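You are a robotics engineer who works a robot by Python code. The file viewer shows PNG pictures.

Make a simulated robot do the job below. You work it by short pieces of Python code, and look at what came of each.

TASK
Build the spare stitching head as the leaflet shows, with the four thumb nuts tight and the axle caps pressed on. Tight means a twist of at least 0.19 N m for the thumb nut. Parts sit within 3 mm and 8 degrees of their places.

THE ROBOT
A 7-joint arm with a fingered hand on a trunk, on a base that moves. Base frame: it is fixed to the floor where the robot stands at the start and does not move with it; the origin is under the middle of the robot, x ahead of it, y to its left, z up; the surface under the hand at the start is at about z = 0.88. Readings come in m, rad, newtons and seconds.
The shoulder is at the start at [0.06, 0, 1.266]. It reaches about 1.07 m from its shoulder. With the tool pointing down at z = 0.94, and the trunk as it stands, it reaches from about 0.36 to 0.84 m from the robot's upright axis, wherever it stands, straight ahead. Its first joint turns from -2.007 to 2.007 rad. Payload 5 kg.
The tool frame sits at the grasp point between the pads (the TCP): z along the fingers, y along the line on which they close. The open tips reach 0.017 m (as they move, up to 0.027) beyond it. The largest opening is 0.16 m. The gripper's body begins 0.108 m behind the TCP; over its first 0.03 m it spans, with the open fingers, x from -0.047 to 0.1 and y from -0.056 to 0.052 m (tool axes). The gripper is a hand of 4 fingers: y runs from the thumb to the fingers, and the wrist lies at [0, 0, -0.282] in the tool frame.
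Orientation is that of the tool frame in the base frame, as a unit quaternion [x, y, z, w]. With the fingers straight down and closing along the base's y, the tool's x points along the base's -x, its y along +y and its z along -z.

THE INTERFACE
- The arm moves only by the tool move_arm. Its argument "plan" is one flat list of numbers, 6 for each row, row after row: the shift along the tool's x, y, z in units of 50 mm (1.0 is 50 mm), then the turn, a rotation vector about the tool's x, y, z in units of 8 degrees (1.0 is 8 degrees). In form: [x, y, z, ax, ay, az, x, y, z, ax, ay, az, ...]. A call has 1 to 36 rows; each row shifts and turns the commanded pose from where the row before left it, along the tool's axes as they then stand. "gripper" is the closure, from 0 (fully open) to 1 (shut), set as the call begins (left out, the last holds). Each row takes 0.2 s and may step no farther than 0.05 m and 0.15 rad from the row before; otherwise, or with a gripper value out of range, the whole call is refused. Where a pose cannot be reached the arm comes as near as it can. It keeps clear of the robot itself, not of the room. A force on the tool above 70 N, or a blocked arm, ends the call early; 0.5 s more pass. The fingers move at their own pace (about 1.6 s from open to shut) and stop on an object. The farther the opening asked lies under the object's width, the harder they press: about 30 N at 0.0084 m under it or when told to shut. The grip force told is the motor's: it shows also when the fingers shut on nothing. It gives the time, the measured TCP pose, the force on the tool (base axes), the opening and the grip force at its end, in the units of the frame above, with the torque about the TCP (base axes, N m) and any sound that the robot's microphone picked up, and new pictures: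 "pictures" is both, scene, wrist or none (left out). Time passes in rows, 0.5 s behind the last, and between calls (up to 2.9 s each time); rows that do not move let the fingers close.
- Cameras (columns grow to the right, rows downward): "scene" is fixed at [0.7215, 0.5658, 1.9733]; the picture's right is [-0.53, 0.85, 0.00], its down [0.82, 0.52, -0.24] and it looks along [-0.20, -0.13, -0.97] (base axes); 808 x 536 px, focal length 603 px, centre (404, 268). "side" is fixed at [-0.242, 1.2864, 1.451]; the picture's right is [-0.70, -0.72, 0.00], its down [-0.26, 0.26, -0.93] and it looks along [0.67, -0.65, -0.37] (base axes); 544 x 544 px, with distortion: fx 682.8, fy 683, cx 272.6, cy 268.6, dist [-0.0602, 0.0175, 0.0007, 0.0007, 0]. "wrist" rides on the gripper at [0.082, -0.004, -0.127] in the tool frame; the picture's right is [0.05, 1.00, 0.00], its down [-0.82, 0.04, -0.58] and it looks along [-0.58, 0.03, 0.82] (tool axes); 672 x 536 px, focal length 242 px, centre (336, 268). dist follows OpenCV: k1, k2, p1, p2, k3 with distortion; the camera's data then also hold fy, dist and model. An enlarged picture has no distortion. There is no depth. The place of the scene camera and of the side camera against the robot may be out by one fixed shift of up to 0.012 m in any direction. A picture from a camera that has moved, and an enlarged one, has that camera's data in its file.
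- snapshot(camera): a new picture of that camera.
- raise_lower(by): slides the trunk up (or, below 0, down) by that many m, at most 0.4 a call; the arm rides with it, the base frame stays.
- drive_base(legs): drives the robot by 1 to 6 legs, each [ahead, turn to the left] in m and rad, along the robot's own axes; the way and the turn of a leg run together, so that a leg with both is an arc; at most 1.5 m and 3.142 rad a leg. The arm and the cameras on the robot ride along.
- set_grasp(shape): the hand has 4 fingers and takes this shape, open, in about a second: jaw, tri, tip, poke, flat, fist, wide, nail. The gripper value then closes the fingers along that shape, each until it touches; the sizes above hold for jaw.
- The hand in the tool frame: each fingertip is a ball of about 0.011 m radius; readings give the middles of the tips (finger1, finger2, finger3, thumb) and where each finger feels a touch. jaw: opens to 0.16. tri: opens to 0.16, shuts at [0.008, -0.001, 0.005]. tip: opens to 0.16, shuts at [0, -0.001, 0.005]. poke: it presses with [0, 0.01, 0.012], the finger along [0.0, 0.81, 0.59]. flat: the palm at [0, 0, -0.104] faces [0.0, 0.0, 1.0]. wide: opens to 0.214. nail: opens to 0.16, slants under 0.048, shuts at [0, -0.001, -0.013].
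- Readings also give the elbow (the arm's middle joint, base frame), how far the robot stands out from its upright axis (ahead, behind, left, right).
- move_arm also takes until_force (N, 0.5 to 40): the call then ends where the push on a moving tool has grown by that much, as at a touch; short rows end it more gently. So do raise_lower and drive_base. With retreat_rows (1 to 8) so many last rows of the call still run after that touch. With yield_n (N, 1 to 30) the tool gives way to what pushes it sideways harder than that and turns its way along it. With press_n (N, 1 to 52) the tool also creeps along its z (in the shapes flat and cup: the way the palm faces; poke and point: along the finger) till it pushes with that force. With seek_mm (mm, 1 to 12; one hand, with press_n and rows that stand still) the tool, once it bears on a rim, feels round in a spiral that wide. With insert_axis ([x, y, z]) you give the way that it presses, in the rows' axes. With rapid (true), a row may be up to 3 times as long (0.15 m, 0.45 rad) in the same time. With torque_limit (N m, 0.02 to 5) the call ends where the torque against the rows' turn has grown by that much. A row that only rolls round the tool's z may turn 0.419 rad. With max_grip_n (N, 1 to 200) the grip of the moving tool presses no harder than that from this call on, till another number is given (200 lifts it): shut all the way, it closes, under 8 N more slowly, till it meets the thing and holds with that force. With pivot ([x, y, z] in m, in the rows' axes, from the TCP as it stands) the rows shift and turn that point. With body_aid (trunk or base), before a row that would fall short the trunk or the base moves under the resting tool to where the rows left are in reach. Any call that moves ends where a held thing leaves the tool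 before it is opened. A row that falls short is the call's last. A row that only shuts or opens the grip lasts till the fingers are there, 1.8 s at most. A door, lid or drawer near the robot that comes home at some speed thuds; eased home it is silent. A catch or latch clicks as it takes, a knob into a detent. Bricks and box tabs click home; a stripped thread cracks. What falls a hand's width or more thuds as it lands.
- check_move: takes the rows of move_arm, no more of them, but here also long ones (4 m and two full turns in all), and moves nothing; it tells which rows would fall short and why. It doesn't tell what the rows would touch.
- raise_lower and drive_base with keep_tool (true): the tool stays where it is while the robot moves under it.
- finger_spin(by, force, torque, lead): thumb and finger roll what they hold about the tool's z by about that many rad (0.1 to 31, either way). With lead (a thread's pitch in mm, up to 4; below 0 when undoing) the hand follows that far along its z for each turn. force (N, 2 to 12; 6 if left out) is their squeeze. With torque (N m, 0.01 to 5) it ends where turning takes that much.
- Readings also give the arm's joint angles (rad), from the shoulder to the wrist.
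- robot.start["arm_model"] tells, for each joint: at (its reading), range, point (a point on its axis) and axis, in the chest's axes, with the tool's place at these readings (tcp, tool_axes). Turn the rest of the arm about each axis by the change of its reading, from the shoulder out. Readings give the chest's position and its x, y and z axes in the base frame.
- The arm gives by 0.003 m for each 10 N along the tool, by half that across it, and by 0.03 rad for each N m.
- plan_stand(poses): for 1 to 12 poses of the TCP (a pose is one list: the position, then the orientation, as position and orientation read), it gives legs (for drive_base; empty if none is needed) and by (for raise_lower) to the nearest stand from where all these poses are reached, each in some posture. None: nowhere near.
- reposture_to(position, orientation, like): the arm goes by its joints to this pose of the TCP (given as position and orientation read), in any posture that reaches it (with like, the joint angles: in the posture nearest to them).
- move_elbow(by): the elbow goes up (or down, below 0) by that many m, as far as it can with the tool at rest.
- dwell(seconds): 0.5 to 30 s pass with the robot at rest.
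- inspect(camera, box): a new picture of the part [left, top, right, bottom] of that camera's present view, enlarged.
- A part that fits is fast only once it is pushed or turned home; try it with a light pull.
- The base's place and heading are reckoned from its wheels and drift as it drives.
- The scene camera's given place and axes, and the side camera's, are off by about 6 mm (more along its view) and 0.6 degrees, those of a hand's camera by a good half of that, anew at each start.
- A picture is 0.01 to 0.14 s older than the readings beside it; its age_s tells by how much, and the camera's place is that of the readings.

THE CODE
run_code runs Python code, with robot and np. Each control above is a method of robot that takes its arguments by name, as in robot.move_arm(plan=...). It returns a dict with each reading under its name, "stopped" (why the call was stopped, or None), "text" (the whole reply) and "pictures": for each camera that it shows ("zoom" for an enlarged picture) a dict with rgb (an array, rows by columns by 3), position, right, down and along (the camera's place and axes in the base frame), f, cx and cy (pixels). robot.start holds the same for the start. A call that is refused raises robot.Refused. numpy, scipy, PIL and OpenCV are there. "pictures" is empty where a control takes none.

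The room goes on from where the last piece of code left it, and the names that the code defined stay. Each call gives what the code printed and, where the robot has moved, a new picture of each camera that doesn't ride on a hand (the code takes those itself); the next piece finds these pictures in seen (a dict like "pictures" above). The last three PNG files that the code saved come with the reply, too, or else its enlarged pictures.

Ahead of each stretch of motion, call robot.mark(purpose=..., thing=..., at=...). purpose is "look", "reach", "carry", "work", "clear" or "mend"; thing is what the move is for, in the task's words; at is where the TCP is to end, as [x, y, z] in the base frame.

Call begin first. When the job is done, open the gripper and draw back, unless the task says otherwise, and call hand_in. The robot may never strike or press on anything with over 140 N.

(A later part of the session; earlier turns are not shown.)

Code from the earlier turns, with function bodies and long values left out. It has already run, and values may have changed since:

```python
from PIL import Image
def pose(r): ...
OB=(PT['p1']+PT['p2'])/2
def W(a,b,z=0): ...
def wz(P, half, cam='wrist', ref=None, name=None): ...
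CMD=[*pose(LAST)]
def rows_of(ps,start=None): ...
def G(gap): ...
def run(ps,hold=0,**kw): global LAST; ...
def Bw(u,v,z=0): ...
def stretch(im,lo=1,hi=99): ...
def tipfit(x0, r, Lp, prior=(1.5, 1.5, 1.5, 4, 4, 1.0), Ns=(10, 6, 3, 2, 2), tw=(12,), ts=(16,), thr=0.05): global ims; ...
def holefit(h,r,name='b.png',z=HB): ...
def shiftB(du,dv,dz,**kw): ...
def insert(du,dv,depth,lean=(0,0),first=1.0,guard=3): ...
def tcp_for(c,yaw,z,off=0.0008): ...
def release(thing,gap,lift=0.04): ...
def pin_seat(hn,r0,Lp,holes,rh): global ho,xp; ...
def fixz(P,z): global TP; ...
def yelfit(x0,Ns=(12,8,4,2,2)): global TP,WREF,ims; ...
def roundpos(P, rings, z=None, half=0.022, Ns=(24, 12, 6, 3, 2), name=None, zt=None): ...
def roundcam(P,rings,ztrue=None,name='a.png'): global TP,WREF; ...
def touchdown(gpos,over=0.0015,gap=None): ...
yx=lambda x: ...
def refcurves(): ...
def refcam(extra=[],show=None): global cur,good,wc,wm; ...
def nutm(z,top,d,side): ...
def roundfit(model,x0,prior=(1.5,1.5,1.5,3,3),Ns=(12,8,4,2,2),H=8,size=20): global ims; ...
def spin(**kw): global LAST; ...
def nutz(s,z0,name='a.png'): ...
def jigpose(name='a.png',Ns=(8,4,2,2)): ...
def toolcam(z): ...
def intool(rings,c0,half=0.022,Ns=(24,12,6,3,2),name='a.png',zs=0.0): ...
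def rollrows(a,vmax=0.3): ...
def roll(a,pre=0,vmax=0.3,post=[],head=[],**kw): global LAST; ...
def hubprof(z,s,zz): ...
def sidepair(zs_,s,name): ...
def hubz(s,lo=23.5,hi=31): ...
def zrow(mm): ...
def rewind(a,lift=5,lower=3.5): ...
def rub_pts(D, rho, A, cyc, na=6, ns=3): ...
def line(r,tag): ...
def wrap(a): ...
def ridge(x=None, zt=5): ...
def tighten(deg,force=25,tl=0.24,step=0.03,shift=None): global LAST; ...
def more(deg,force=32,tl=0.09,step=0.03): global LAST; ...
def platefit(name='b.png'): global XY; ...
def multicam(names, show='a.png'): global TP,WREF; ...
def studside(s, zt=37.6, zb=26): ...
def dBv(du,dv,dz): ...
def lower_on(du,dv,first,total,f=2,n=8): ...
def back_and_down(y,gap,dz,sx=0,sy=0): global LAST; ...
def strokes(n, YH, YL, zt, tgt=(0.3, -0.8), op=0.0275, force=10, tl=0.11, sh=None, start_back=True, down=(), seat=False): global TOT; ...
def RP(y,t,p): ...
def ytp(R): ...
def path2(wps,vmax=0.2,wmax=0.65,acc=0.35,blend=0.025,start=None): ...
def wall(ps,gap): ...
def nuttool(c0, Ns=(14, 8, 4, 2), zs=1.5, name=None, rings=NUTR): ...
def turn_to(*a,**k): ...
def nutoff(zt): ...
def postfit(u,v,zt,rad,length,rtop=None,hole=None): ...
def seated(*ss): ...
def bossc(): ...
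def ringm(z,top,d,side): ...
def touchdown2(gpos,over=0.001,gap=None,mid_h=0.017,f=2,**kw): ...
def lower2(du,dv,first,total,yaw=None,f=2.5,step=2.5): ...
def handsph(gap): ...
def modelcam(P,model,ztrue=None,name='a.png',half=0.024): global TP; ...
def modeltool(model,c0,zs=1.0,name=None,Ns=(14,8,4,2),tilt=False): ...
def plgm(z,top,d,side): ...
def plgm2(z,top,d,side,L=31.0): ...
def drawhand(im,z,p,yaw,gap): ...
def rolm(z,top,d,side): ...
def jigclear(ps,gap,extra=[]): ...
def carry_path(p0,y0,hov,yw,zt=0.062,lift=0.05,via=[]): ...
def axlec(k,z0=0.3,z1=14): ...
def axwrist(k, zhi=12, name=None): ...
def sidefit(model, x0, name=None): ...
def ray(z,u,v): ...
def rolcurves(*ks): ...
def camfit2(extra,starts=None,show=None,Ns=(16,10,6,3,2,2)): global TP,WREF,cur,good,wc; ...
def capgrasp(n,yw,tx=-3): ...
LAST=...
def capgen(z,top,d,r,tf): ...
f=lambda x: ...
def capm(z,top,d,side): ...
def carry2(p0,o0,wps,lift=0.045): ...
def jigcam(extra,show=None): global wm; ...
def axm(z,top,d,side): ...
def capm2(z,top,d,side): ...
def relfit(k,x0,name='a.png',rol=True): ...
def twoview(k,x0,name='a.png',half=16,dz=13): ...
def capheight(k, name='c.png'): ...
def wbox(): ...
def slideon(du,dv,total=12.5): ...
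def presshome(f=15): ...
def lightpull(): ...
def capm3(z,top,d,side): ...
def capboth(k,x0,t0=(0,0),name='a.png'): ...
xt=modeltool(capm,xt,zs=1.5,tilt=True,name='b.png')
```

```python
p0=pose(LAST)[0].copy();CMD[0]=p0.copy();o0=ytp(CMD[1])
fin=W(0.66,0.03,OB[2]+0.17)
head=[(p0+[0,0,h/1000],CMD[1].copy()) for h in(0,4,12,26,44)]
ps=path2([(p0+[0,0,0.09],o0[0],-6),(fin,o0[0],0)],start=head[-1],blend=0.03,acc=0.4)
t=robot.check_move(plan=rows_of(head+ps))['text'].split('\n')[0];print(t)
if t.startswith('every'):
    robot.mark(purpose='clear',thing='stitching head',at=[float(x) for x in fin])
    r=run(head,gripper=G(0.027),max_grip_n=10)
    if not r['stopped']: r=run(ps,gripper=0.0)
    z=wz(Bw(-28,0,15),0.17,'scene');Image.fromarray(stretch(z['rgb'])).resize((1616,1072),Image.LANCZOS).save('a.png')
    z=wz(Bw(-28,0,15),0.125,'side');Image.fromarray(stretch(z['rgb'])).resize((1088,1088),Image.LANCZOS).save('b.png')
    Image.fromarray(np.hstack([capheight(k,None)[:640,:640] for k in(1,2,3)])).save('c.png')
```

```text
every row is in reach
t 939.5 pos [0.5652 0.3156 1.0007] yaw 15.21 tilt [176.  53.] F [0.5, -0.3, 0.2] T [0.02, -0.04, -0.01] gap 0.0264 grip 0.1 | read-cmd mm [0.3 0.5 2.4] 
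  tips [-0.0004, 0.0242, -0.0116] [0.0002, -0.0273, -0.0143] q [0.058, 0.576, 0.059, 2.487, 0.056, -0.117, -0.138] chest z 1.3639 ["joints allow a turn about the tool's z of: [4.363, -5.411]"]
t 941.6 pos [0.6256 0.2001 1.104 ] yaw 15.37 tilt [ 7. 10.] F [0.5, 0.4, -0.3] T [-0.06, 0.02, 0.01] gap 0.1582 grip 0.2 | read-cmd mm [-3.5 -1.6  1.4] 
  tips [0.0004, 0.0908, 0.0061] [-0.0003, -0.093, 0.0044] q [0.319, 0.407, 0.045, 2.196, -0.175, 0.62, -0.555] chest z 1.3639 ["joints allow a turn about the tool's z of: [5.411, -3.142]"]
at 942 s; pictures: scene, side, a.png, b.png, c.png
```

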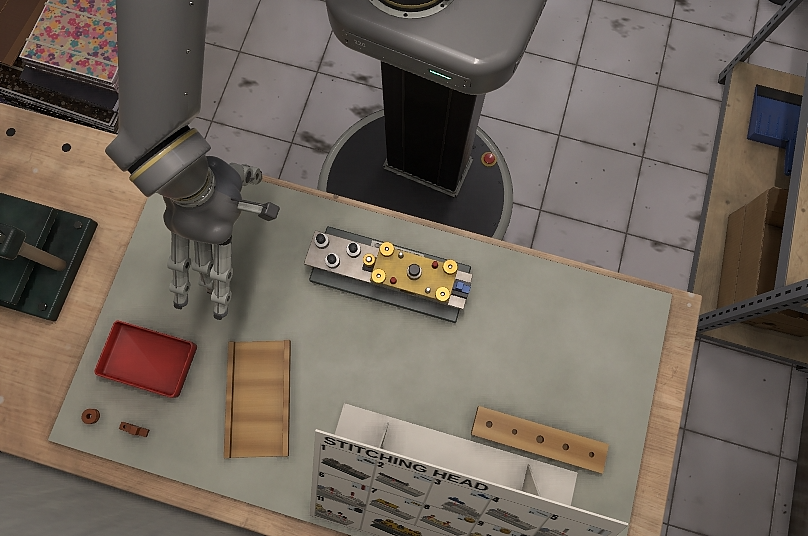

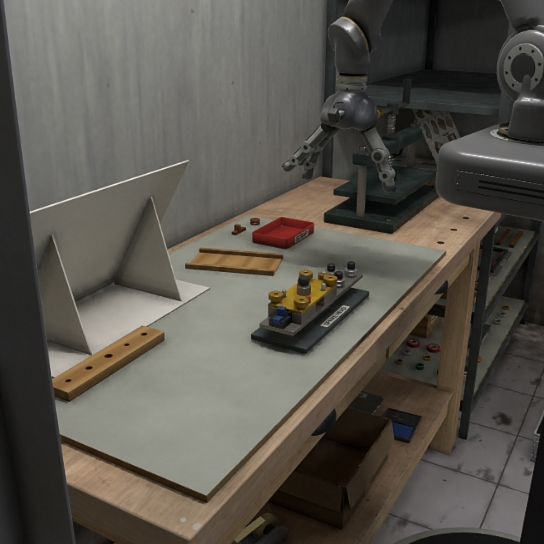

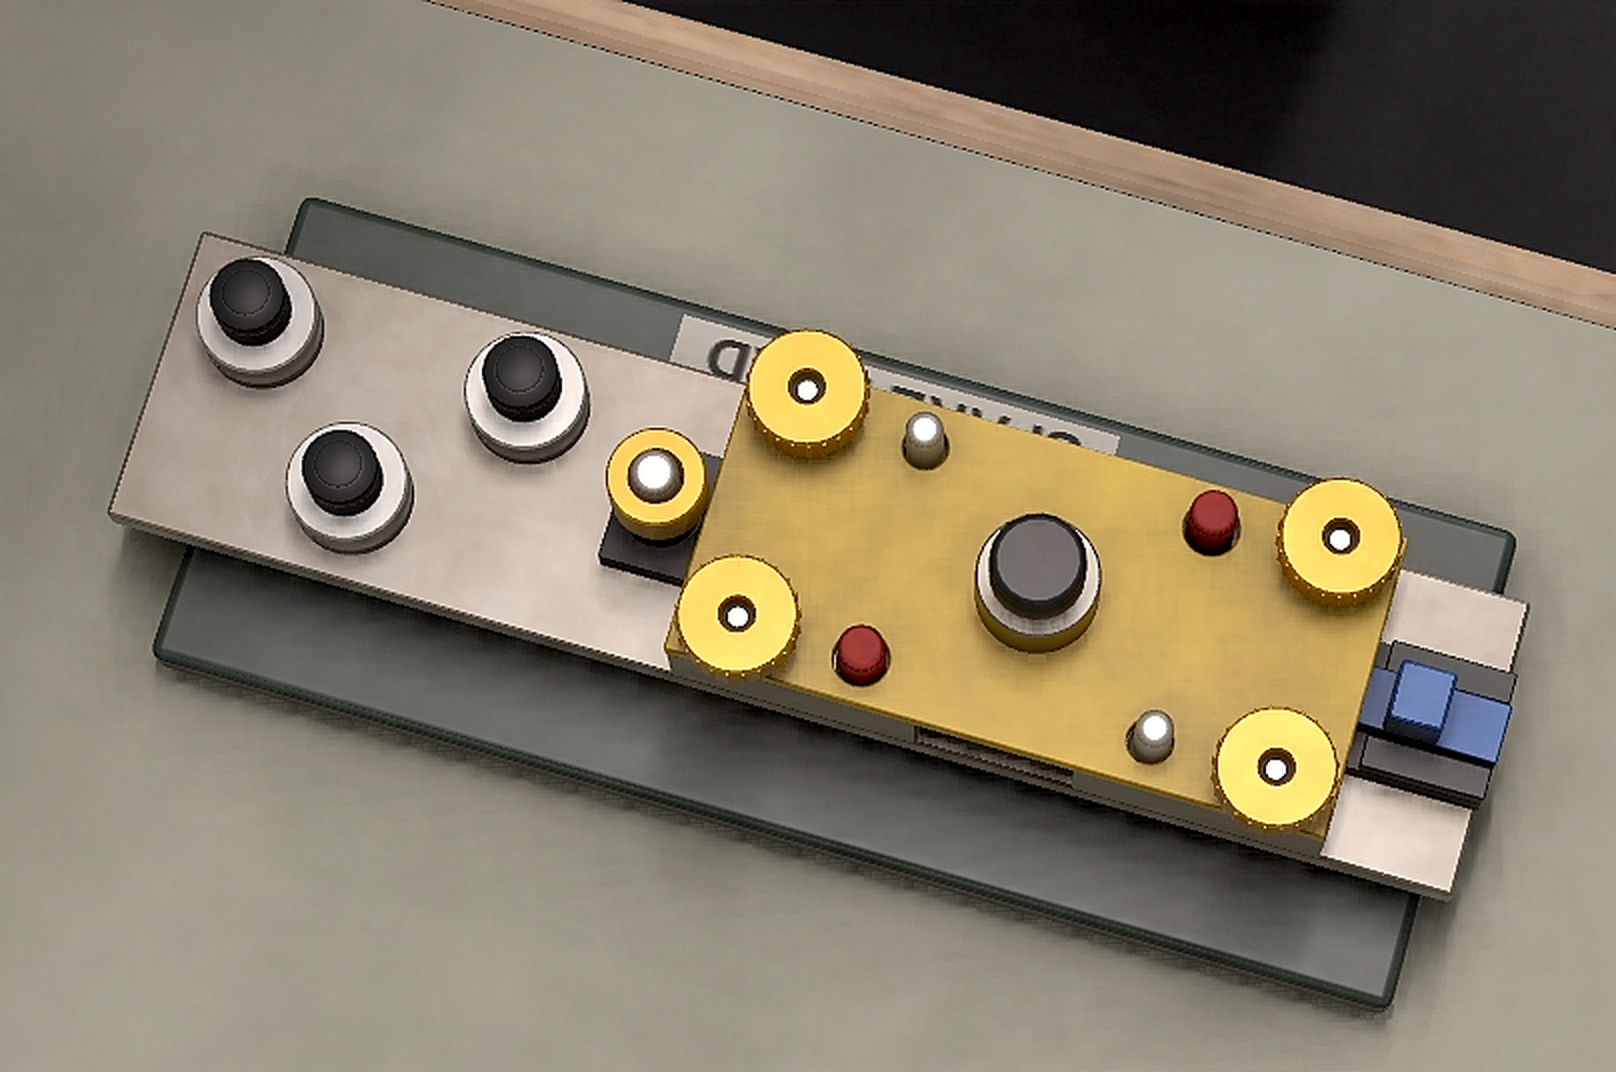

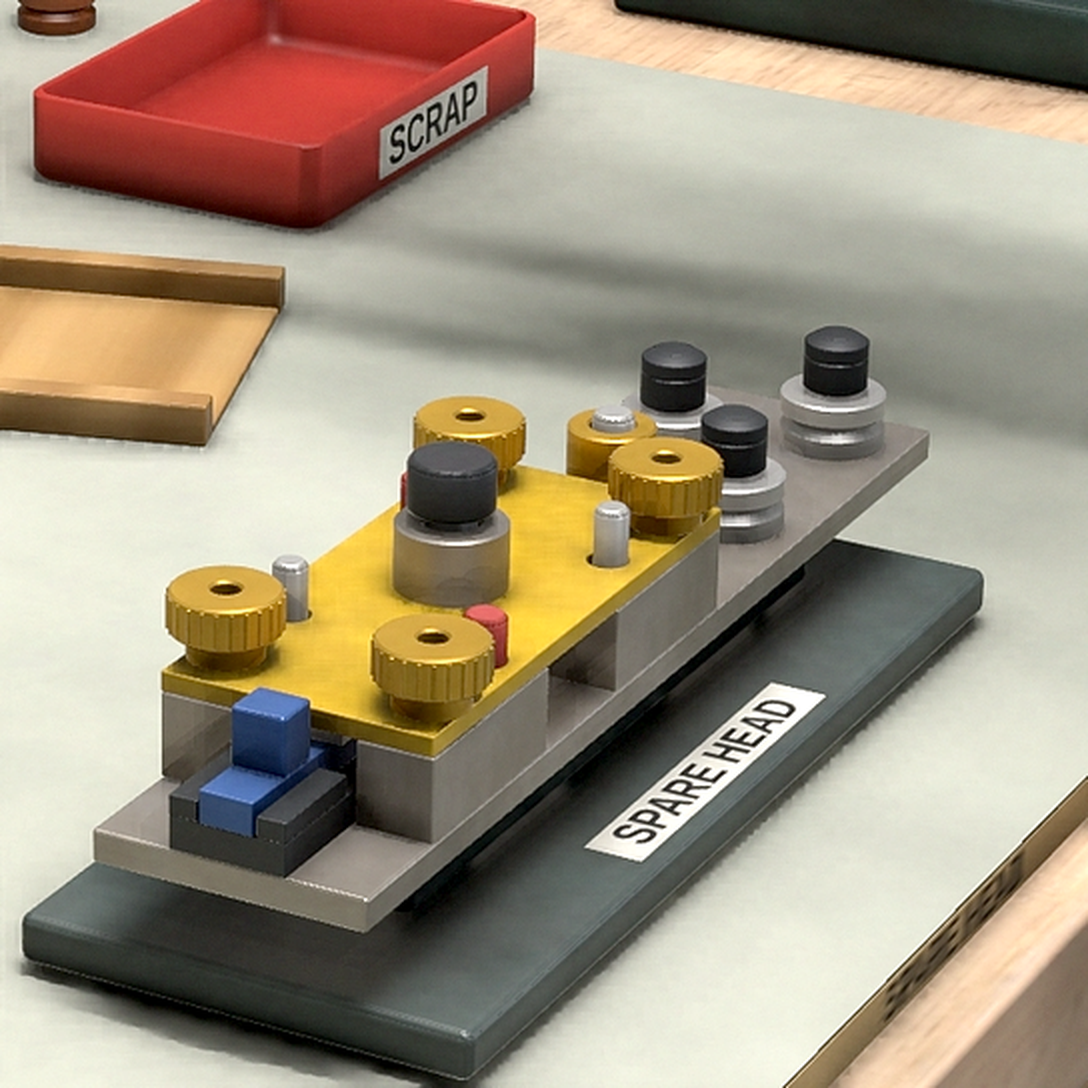

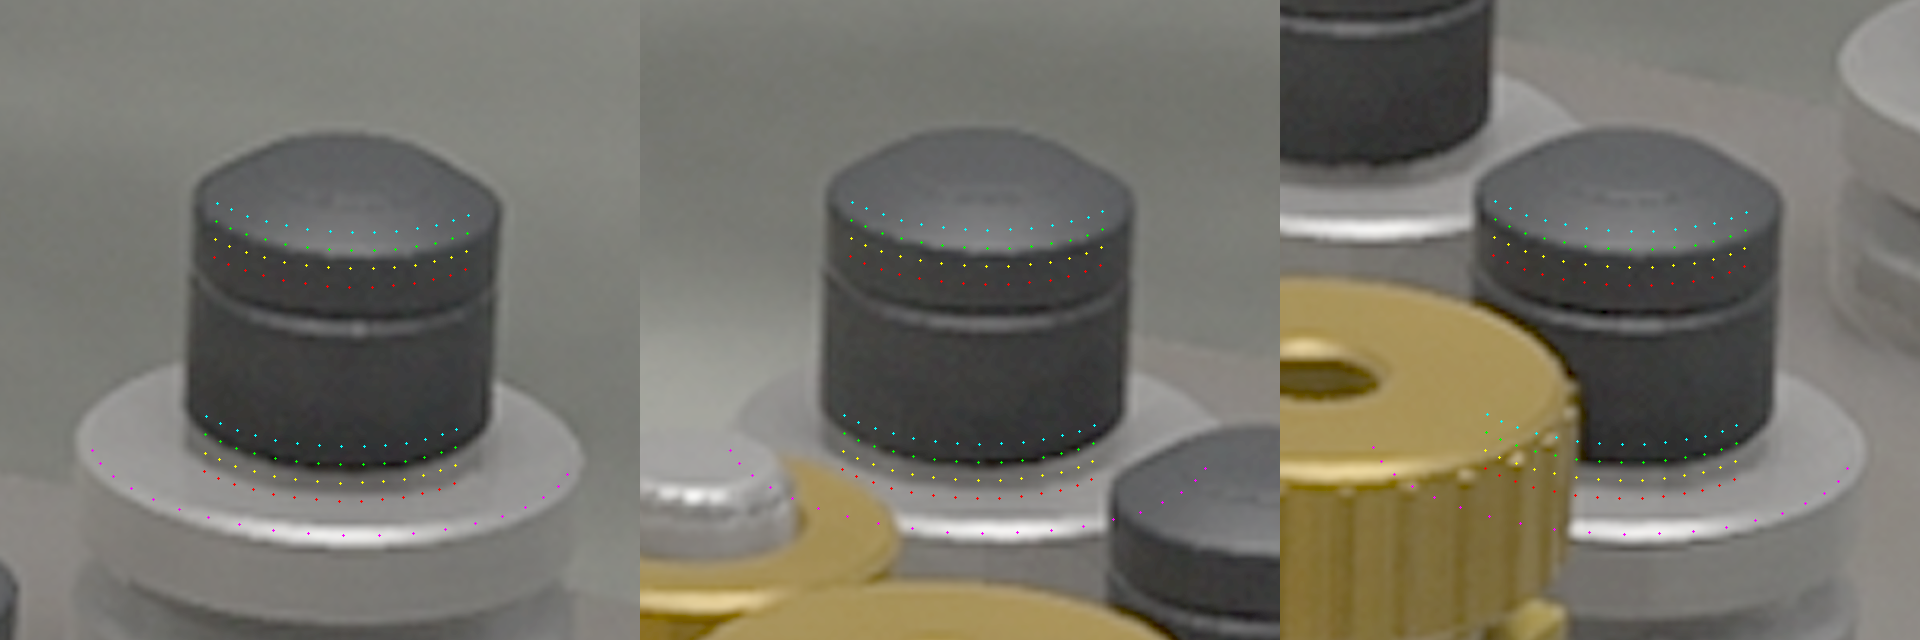

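```python
z=robot.inspect(camera='scene',box=[305,425,640,536])['pictures']['zoom'];Image.fromarray(stretch(z['rgb'])).resize((z['rgb'].shape[1]*2,z['rgb'].shape[0]*2),Image.LANCZOS).save('a.png')
z=robot.inspect(camera='scene',box=[355,480,475,536])['pictures']['zoom'];Image.fromarray(stretch(z['rgb'])).resize((z['rgb'].shape[1]*2,z['rgb'].shape[0]*2),Image.LANCZOS).save('b.png')
s0=robot.start['pictures']['scene']['rgb'];s1=robot.snapshot(camera='scene')['pictures']['scene']['rgb']
Image.fromarray(np.vstack([s0[130:],s1[130:]])).resize((1212,1218),Image.LANCZOS).save('c.png')
```

```text
at 942 s; pictures: a.png, b.png, c.png
```

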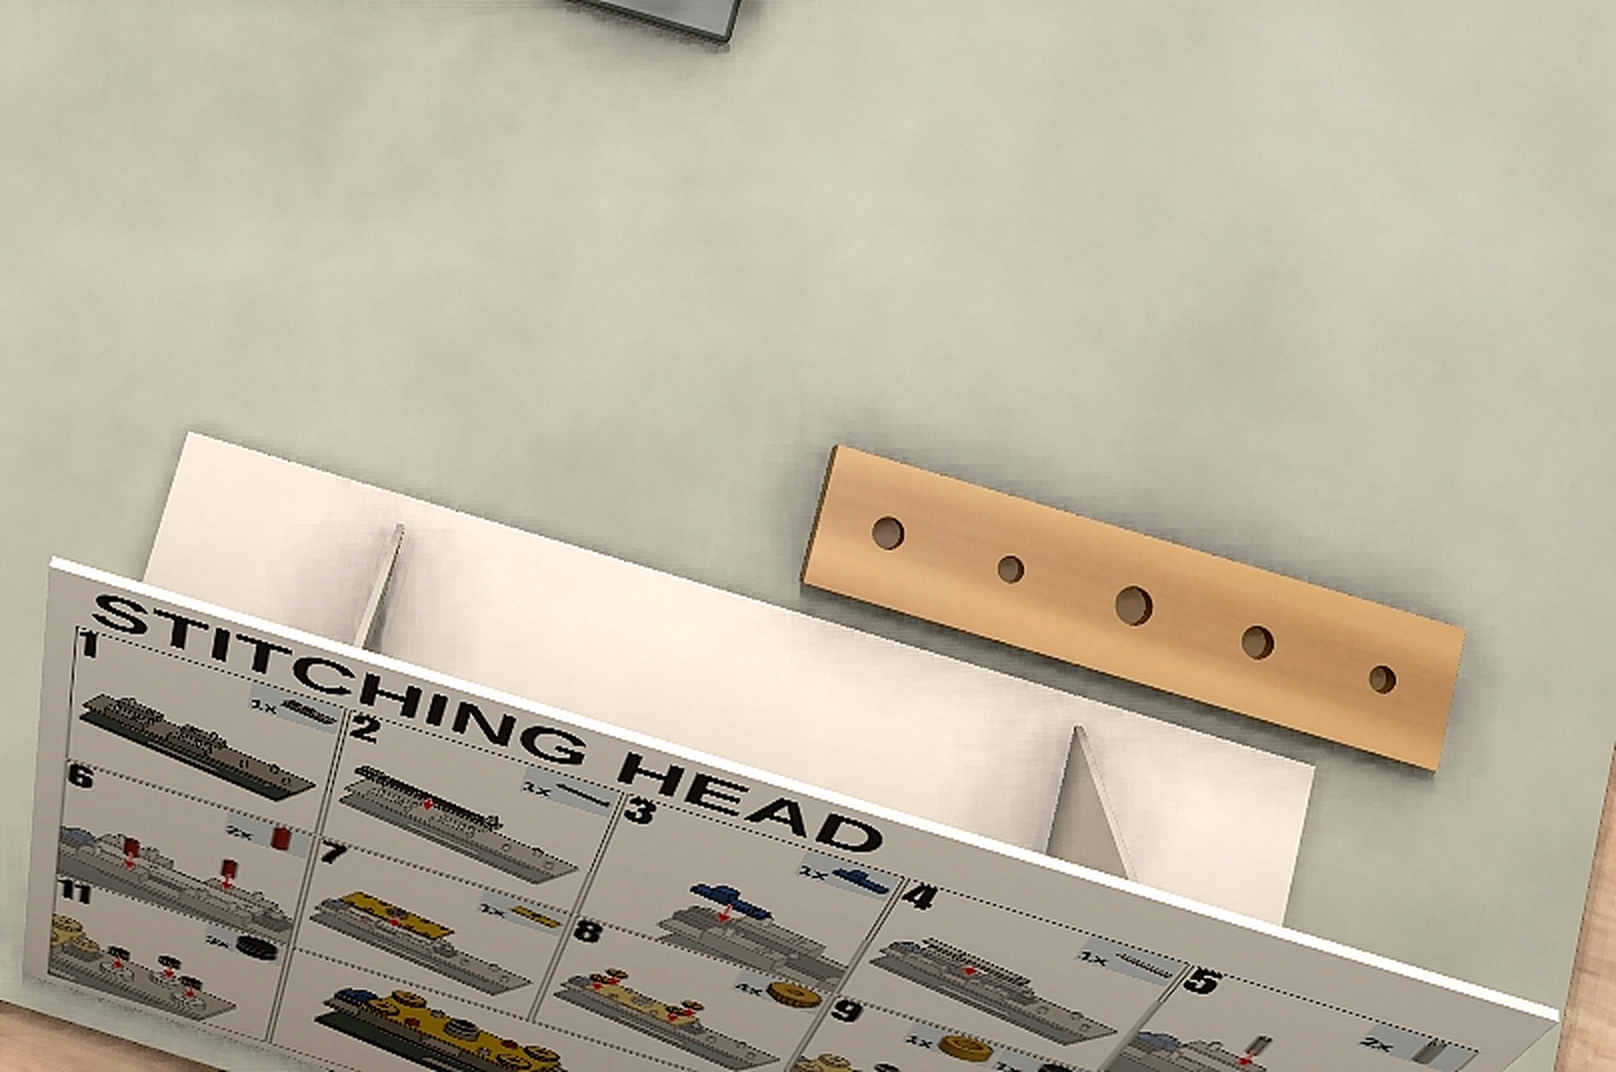

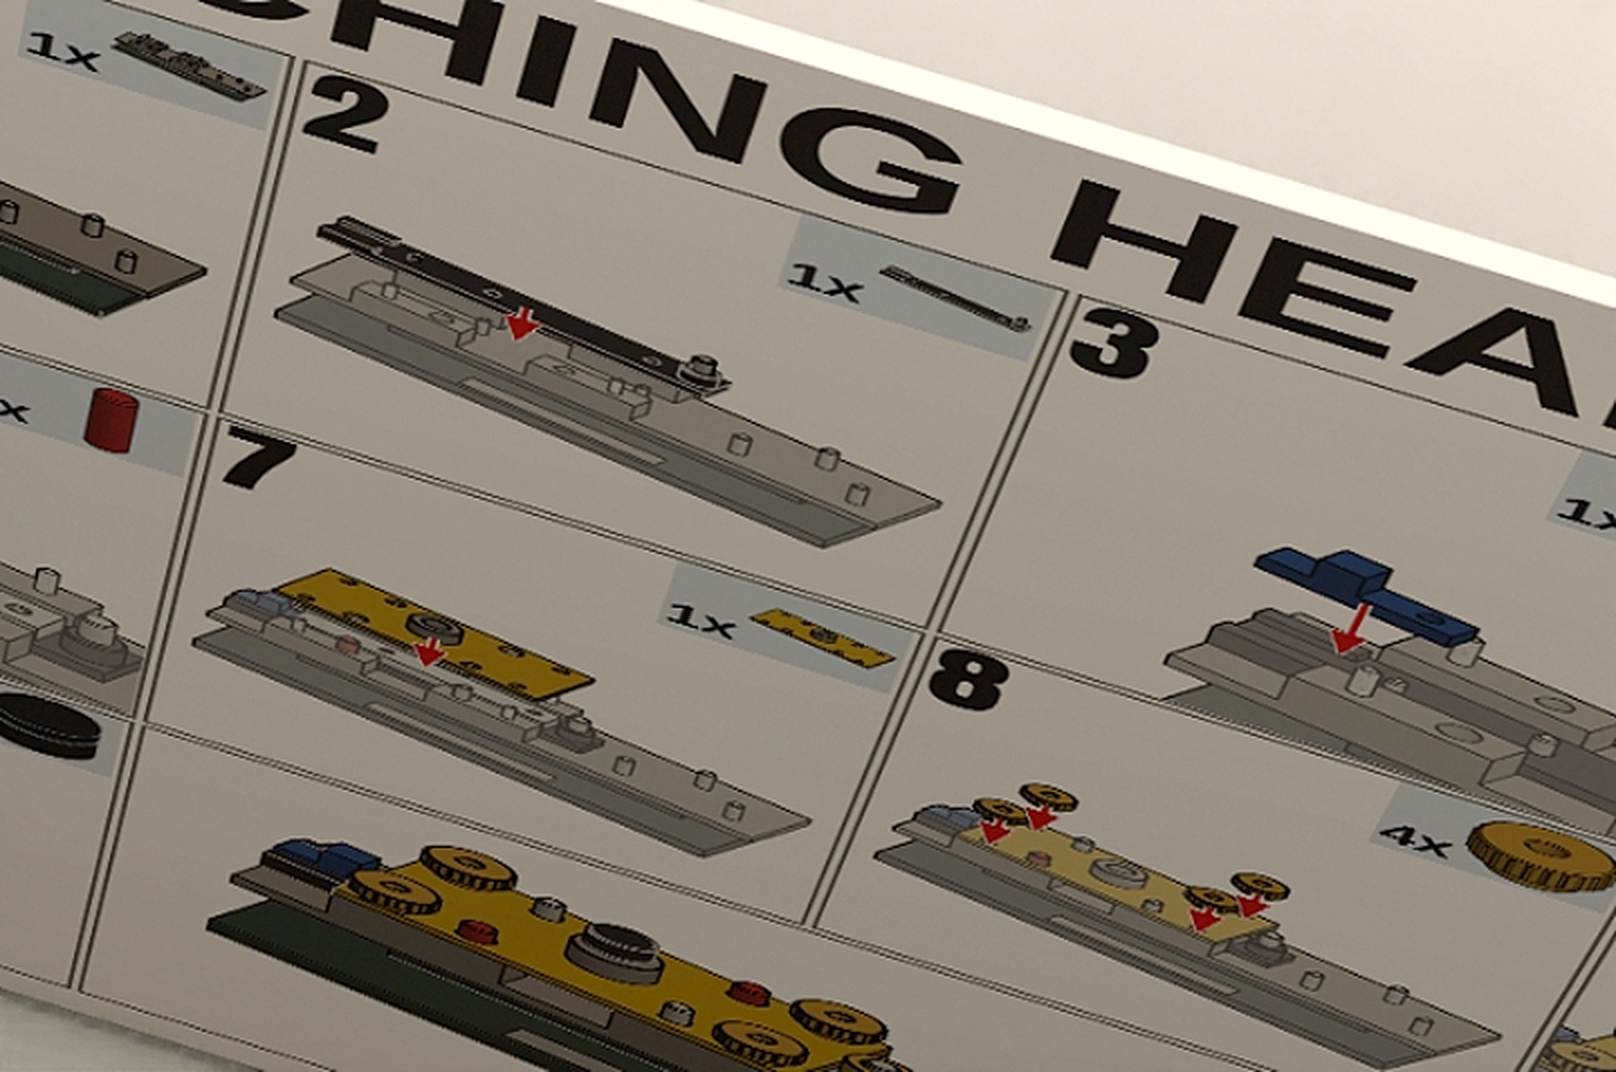

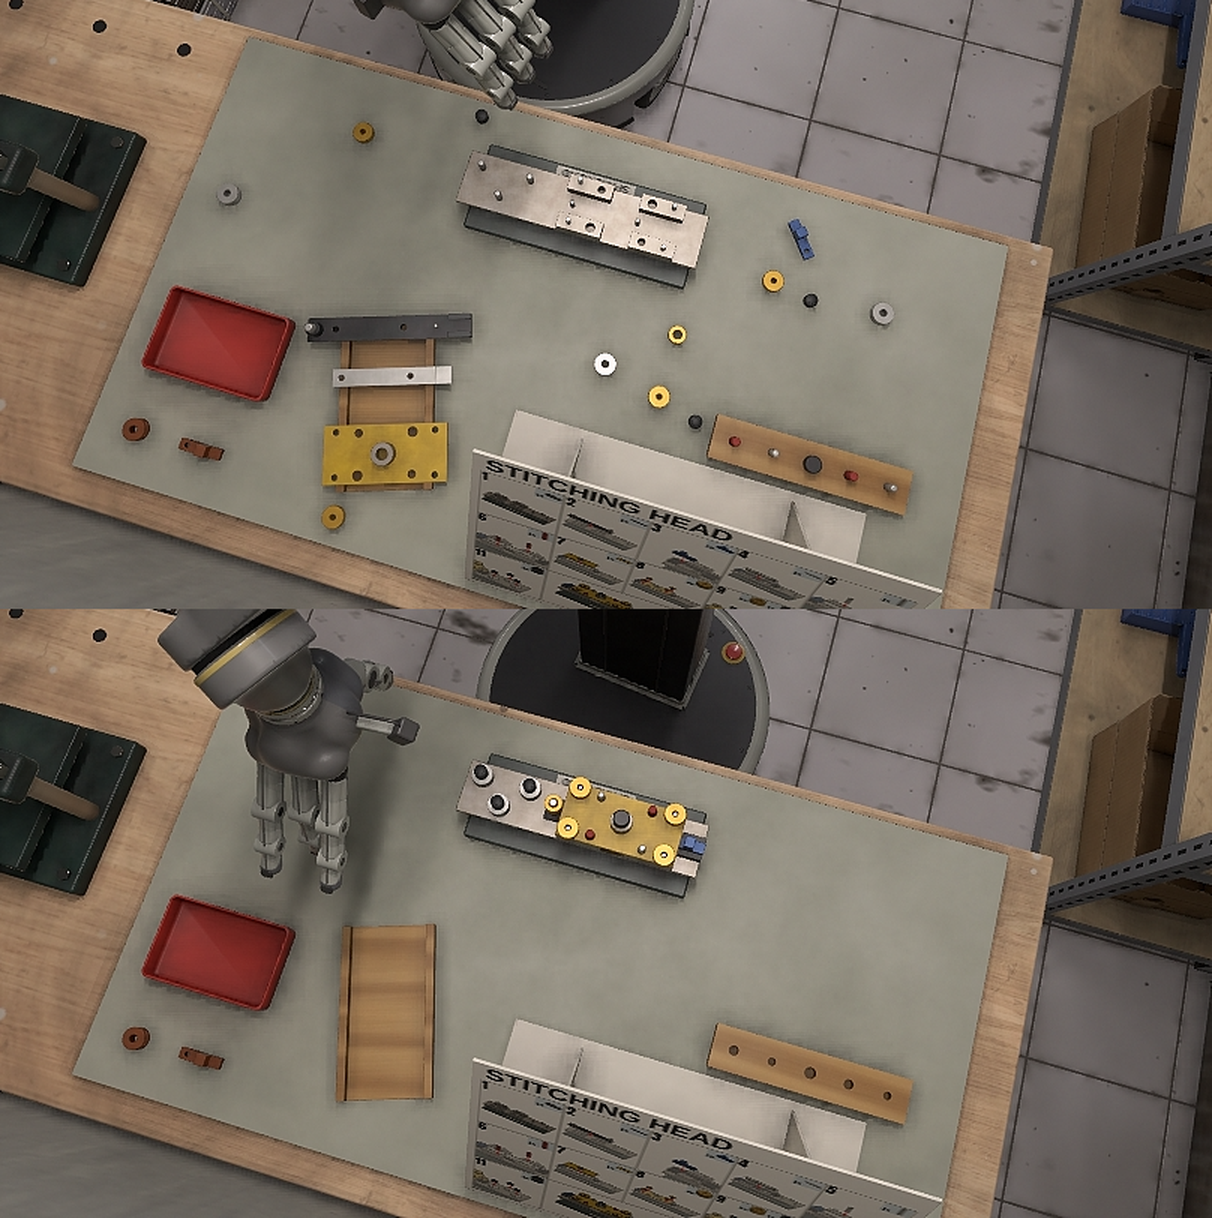

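Request:
hand_in()

```text
Handed in.
```

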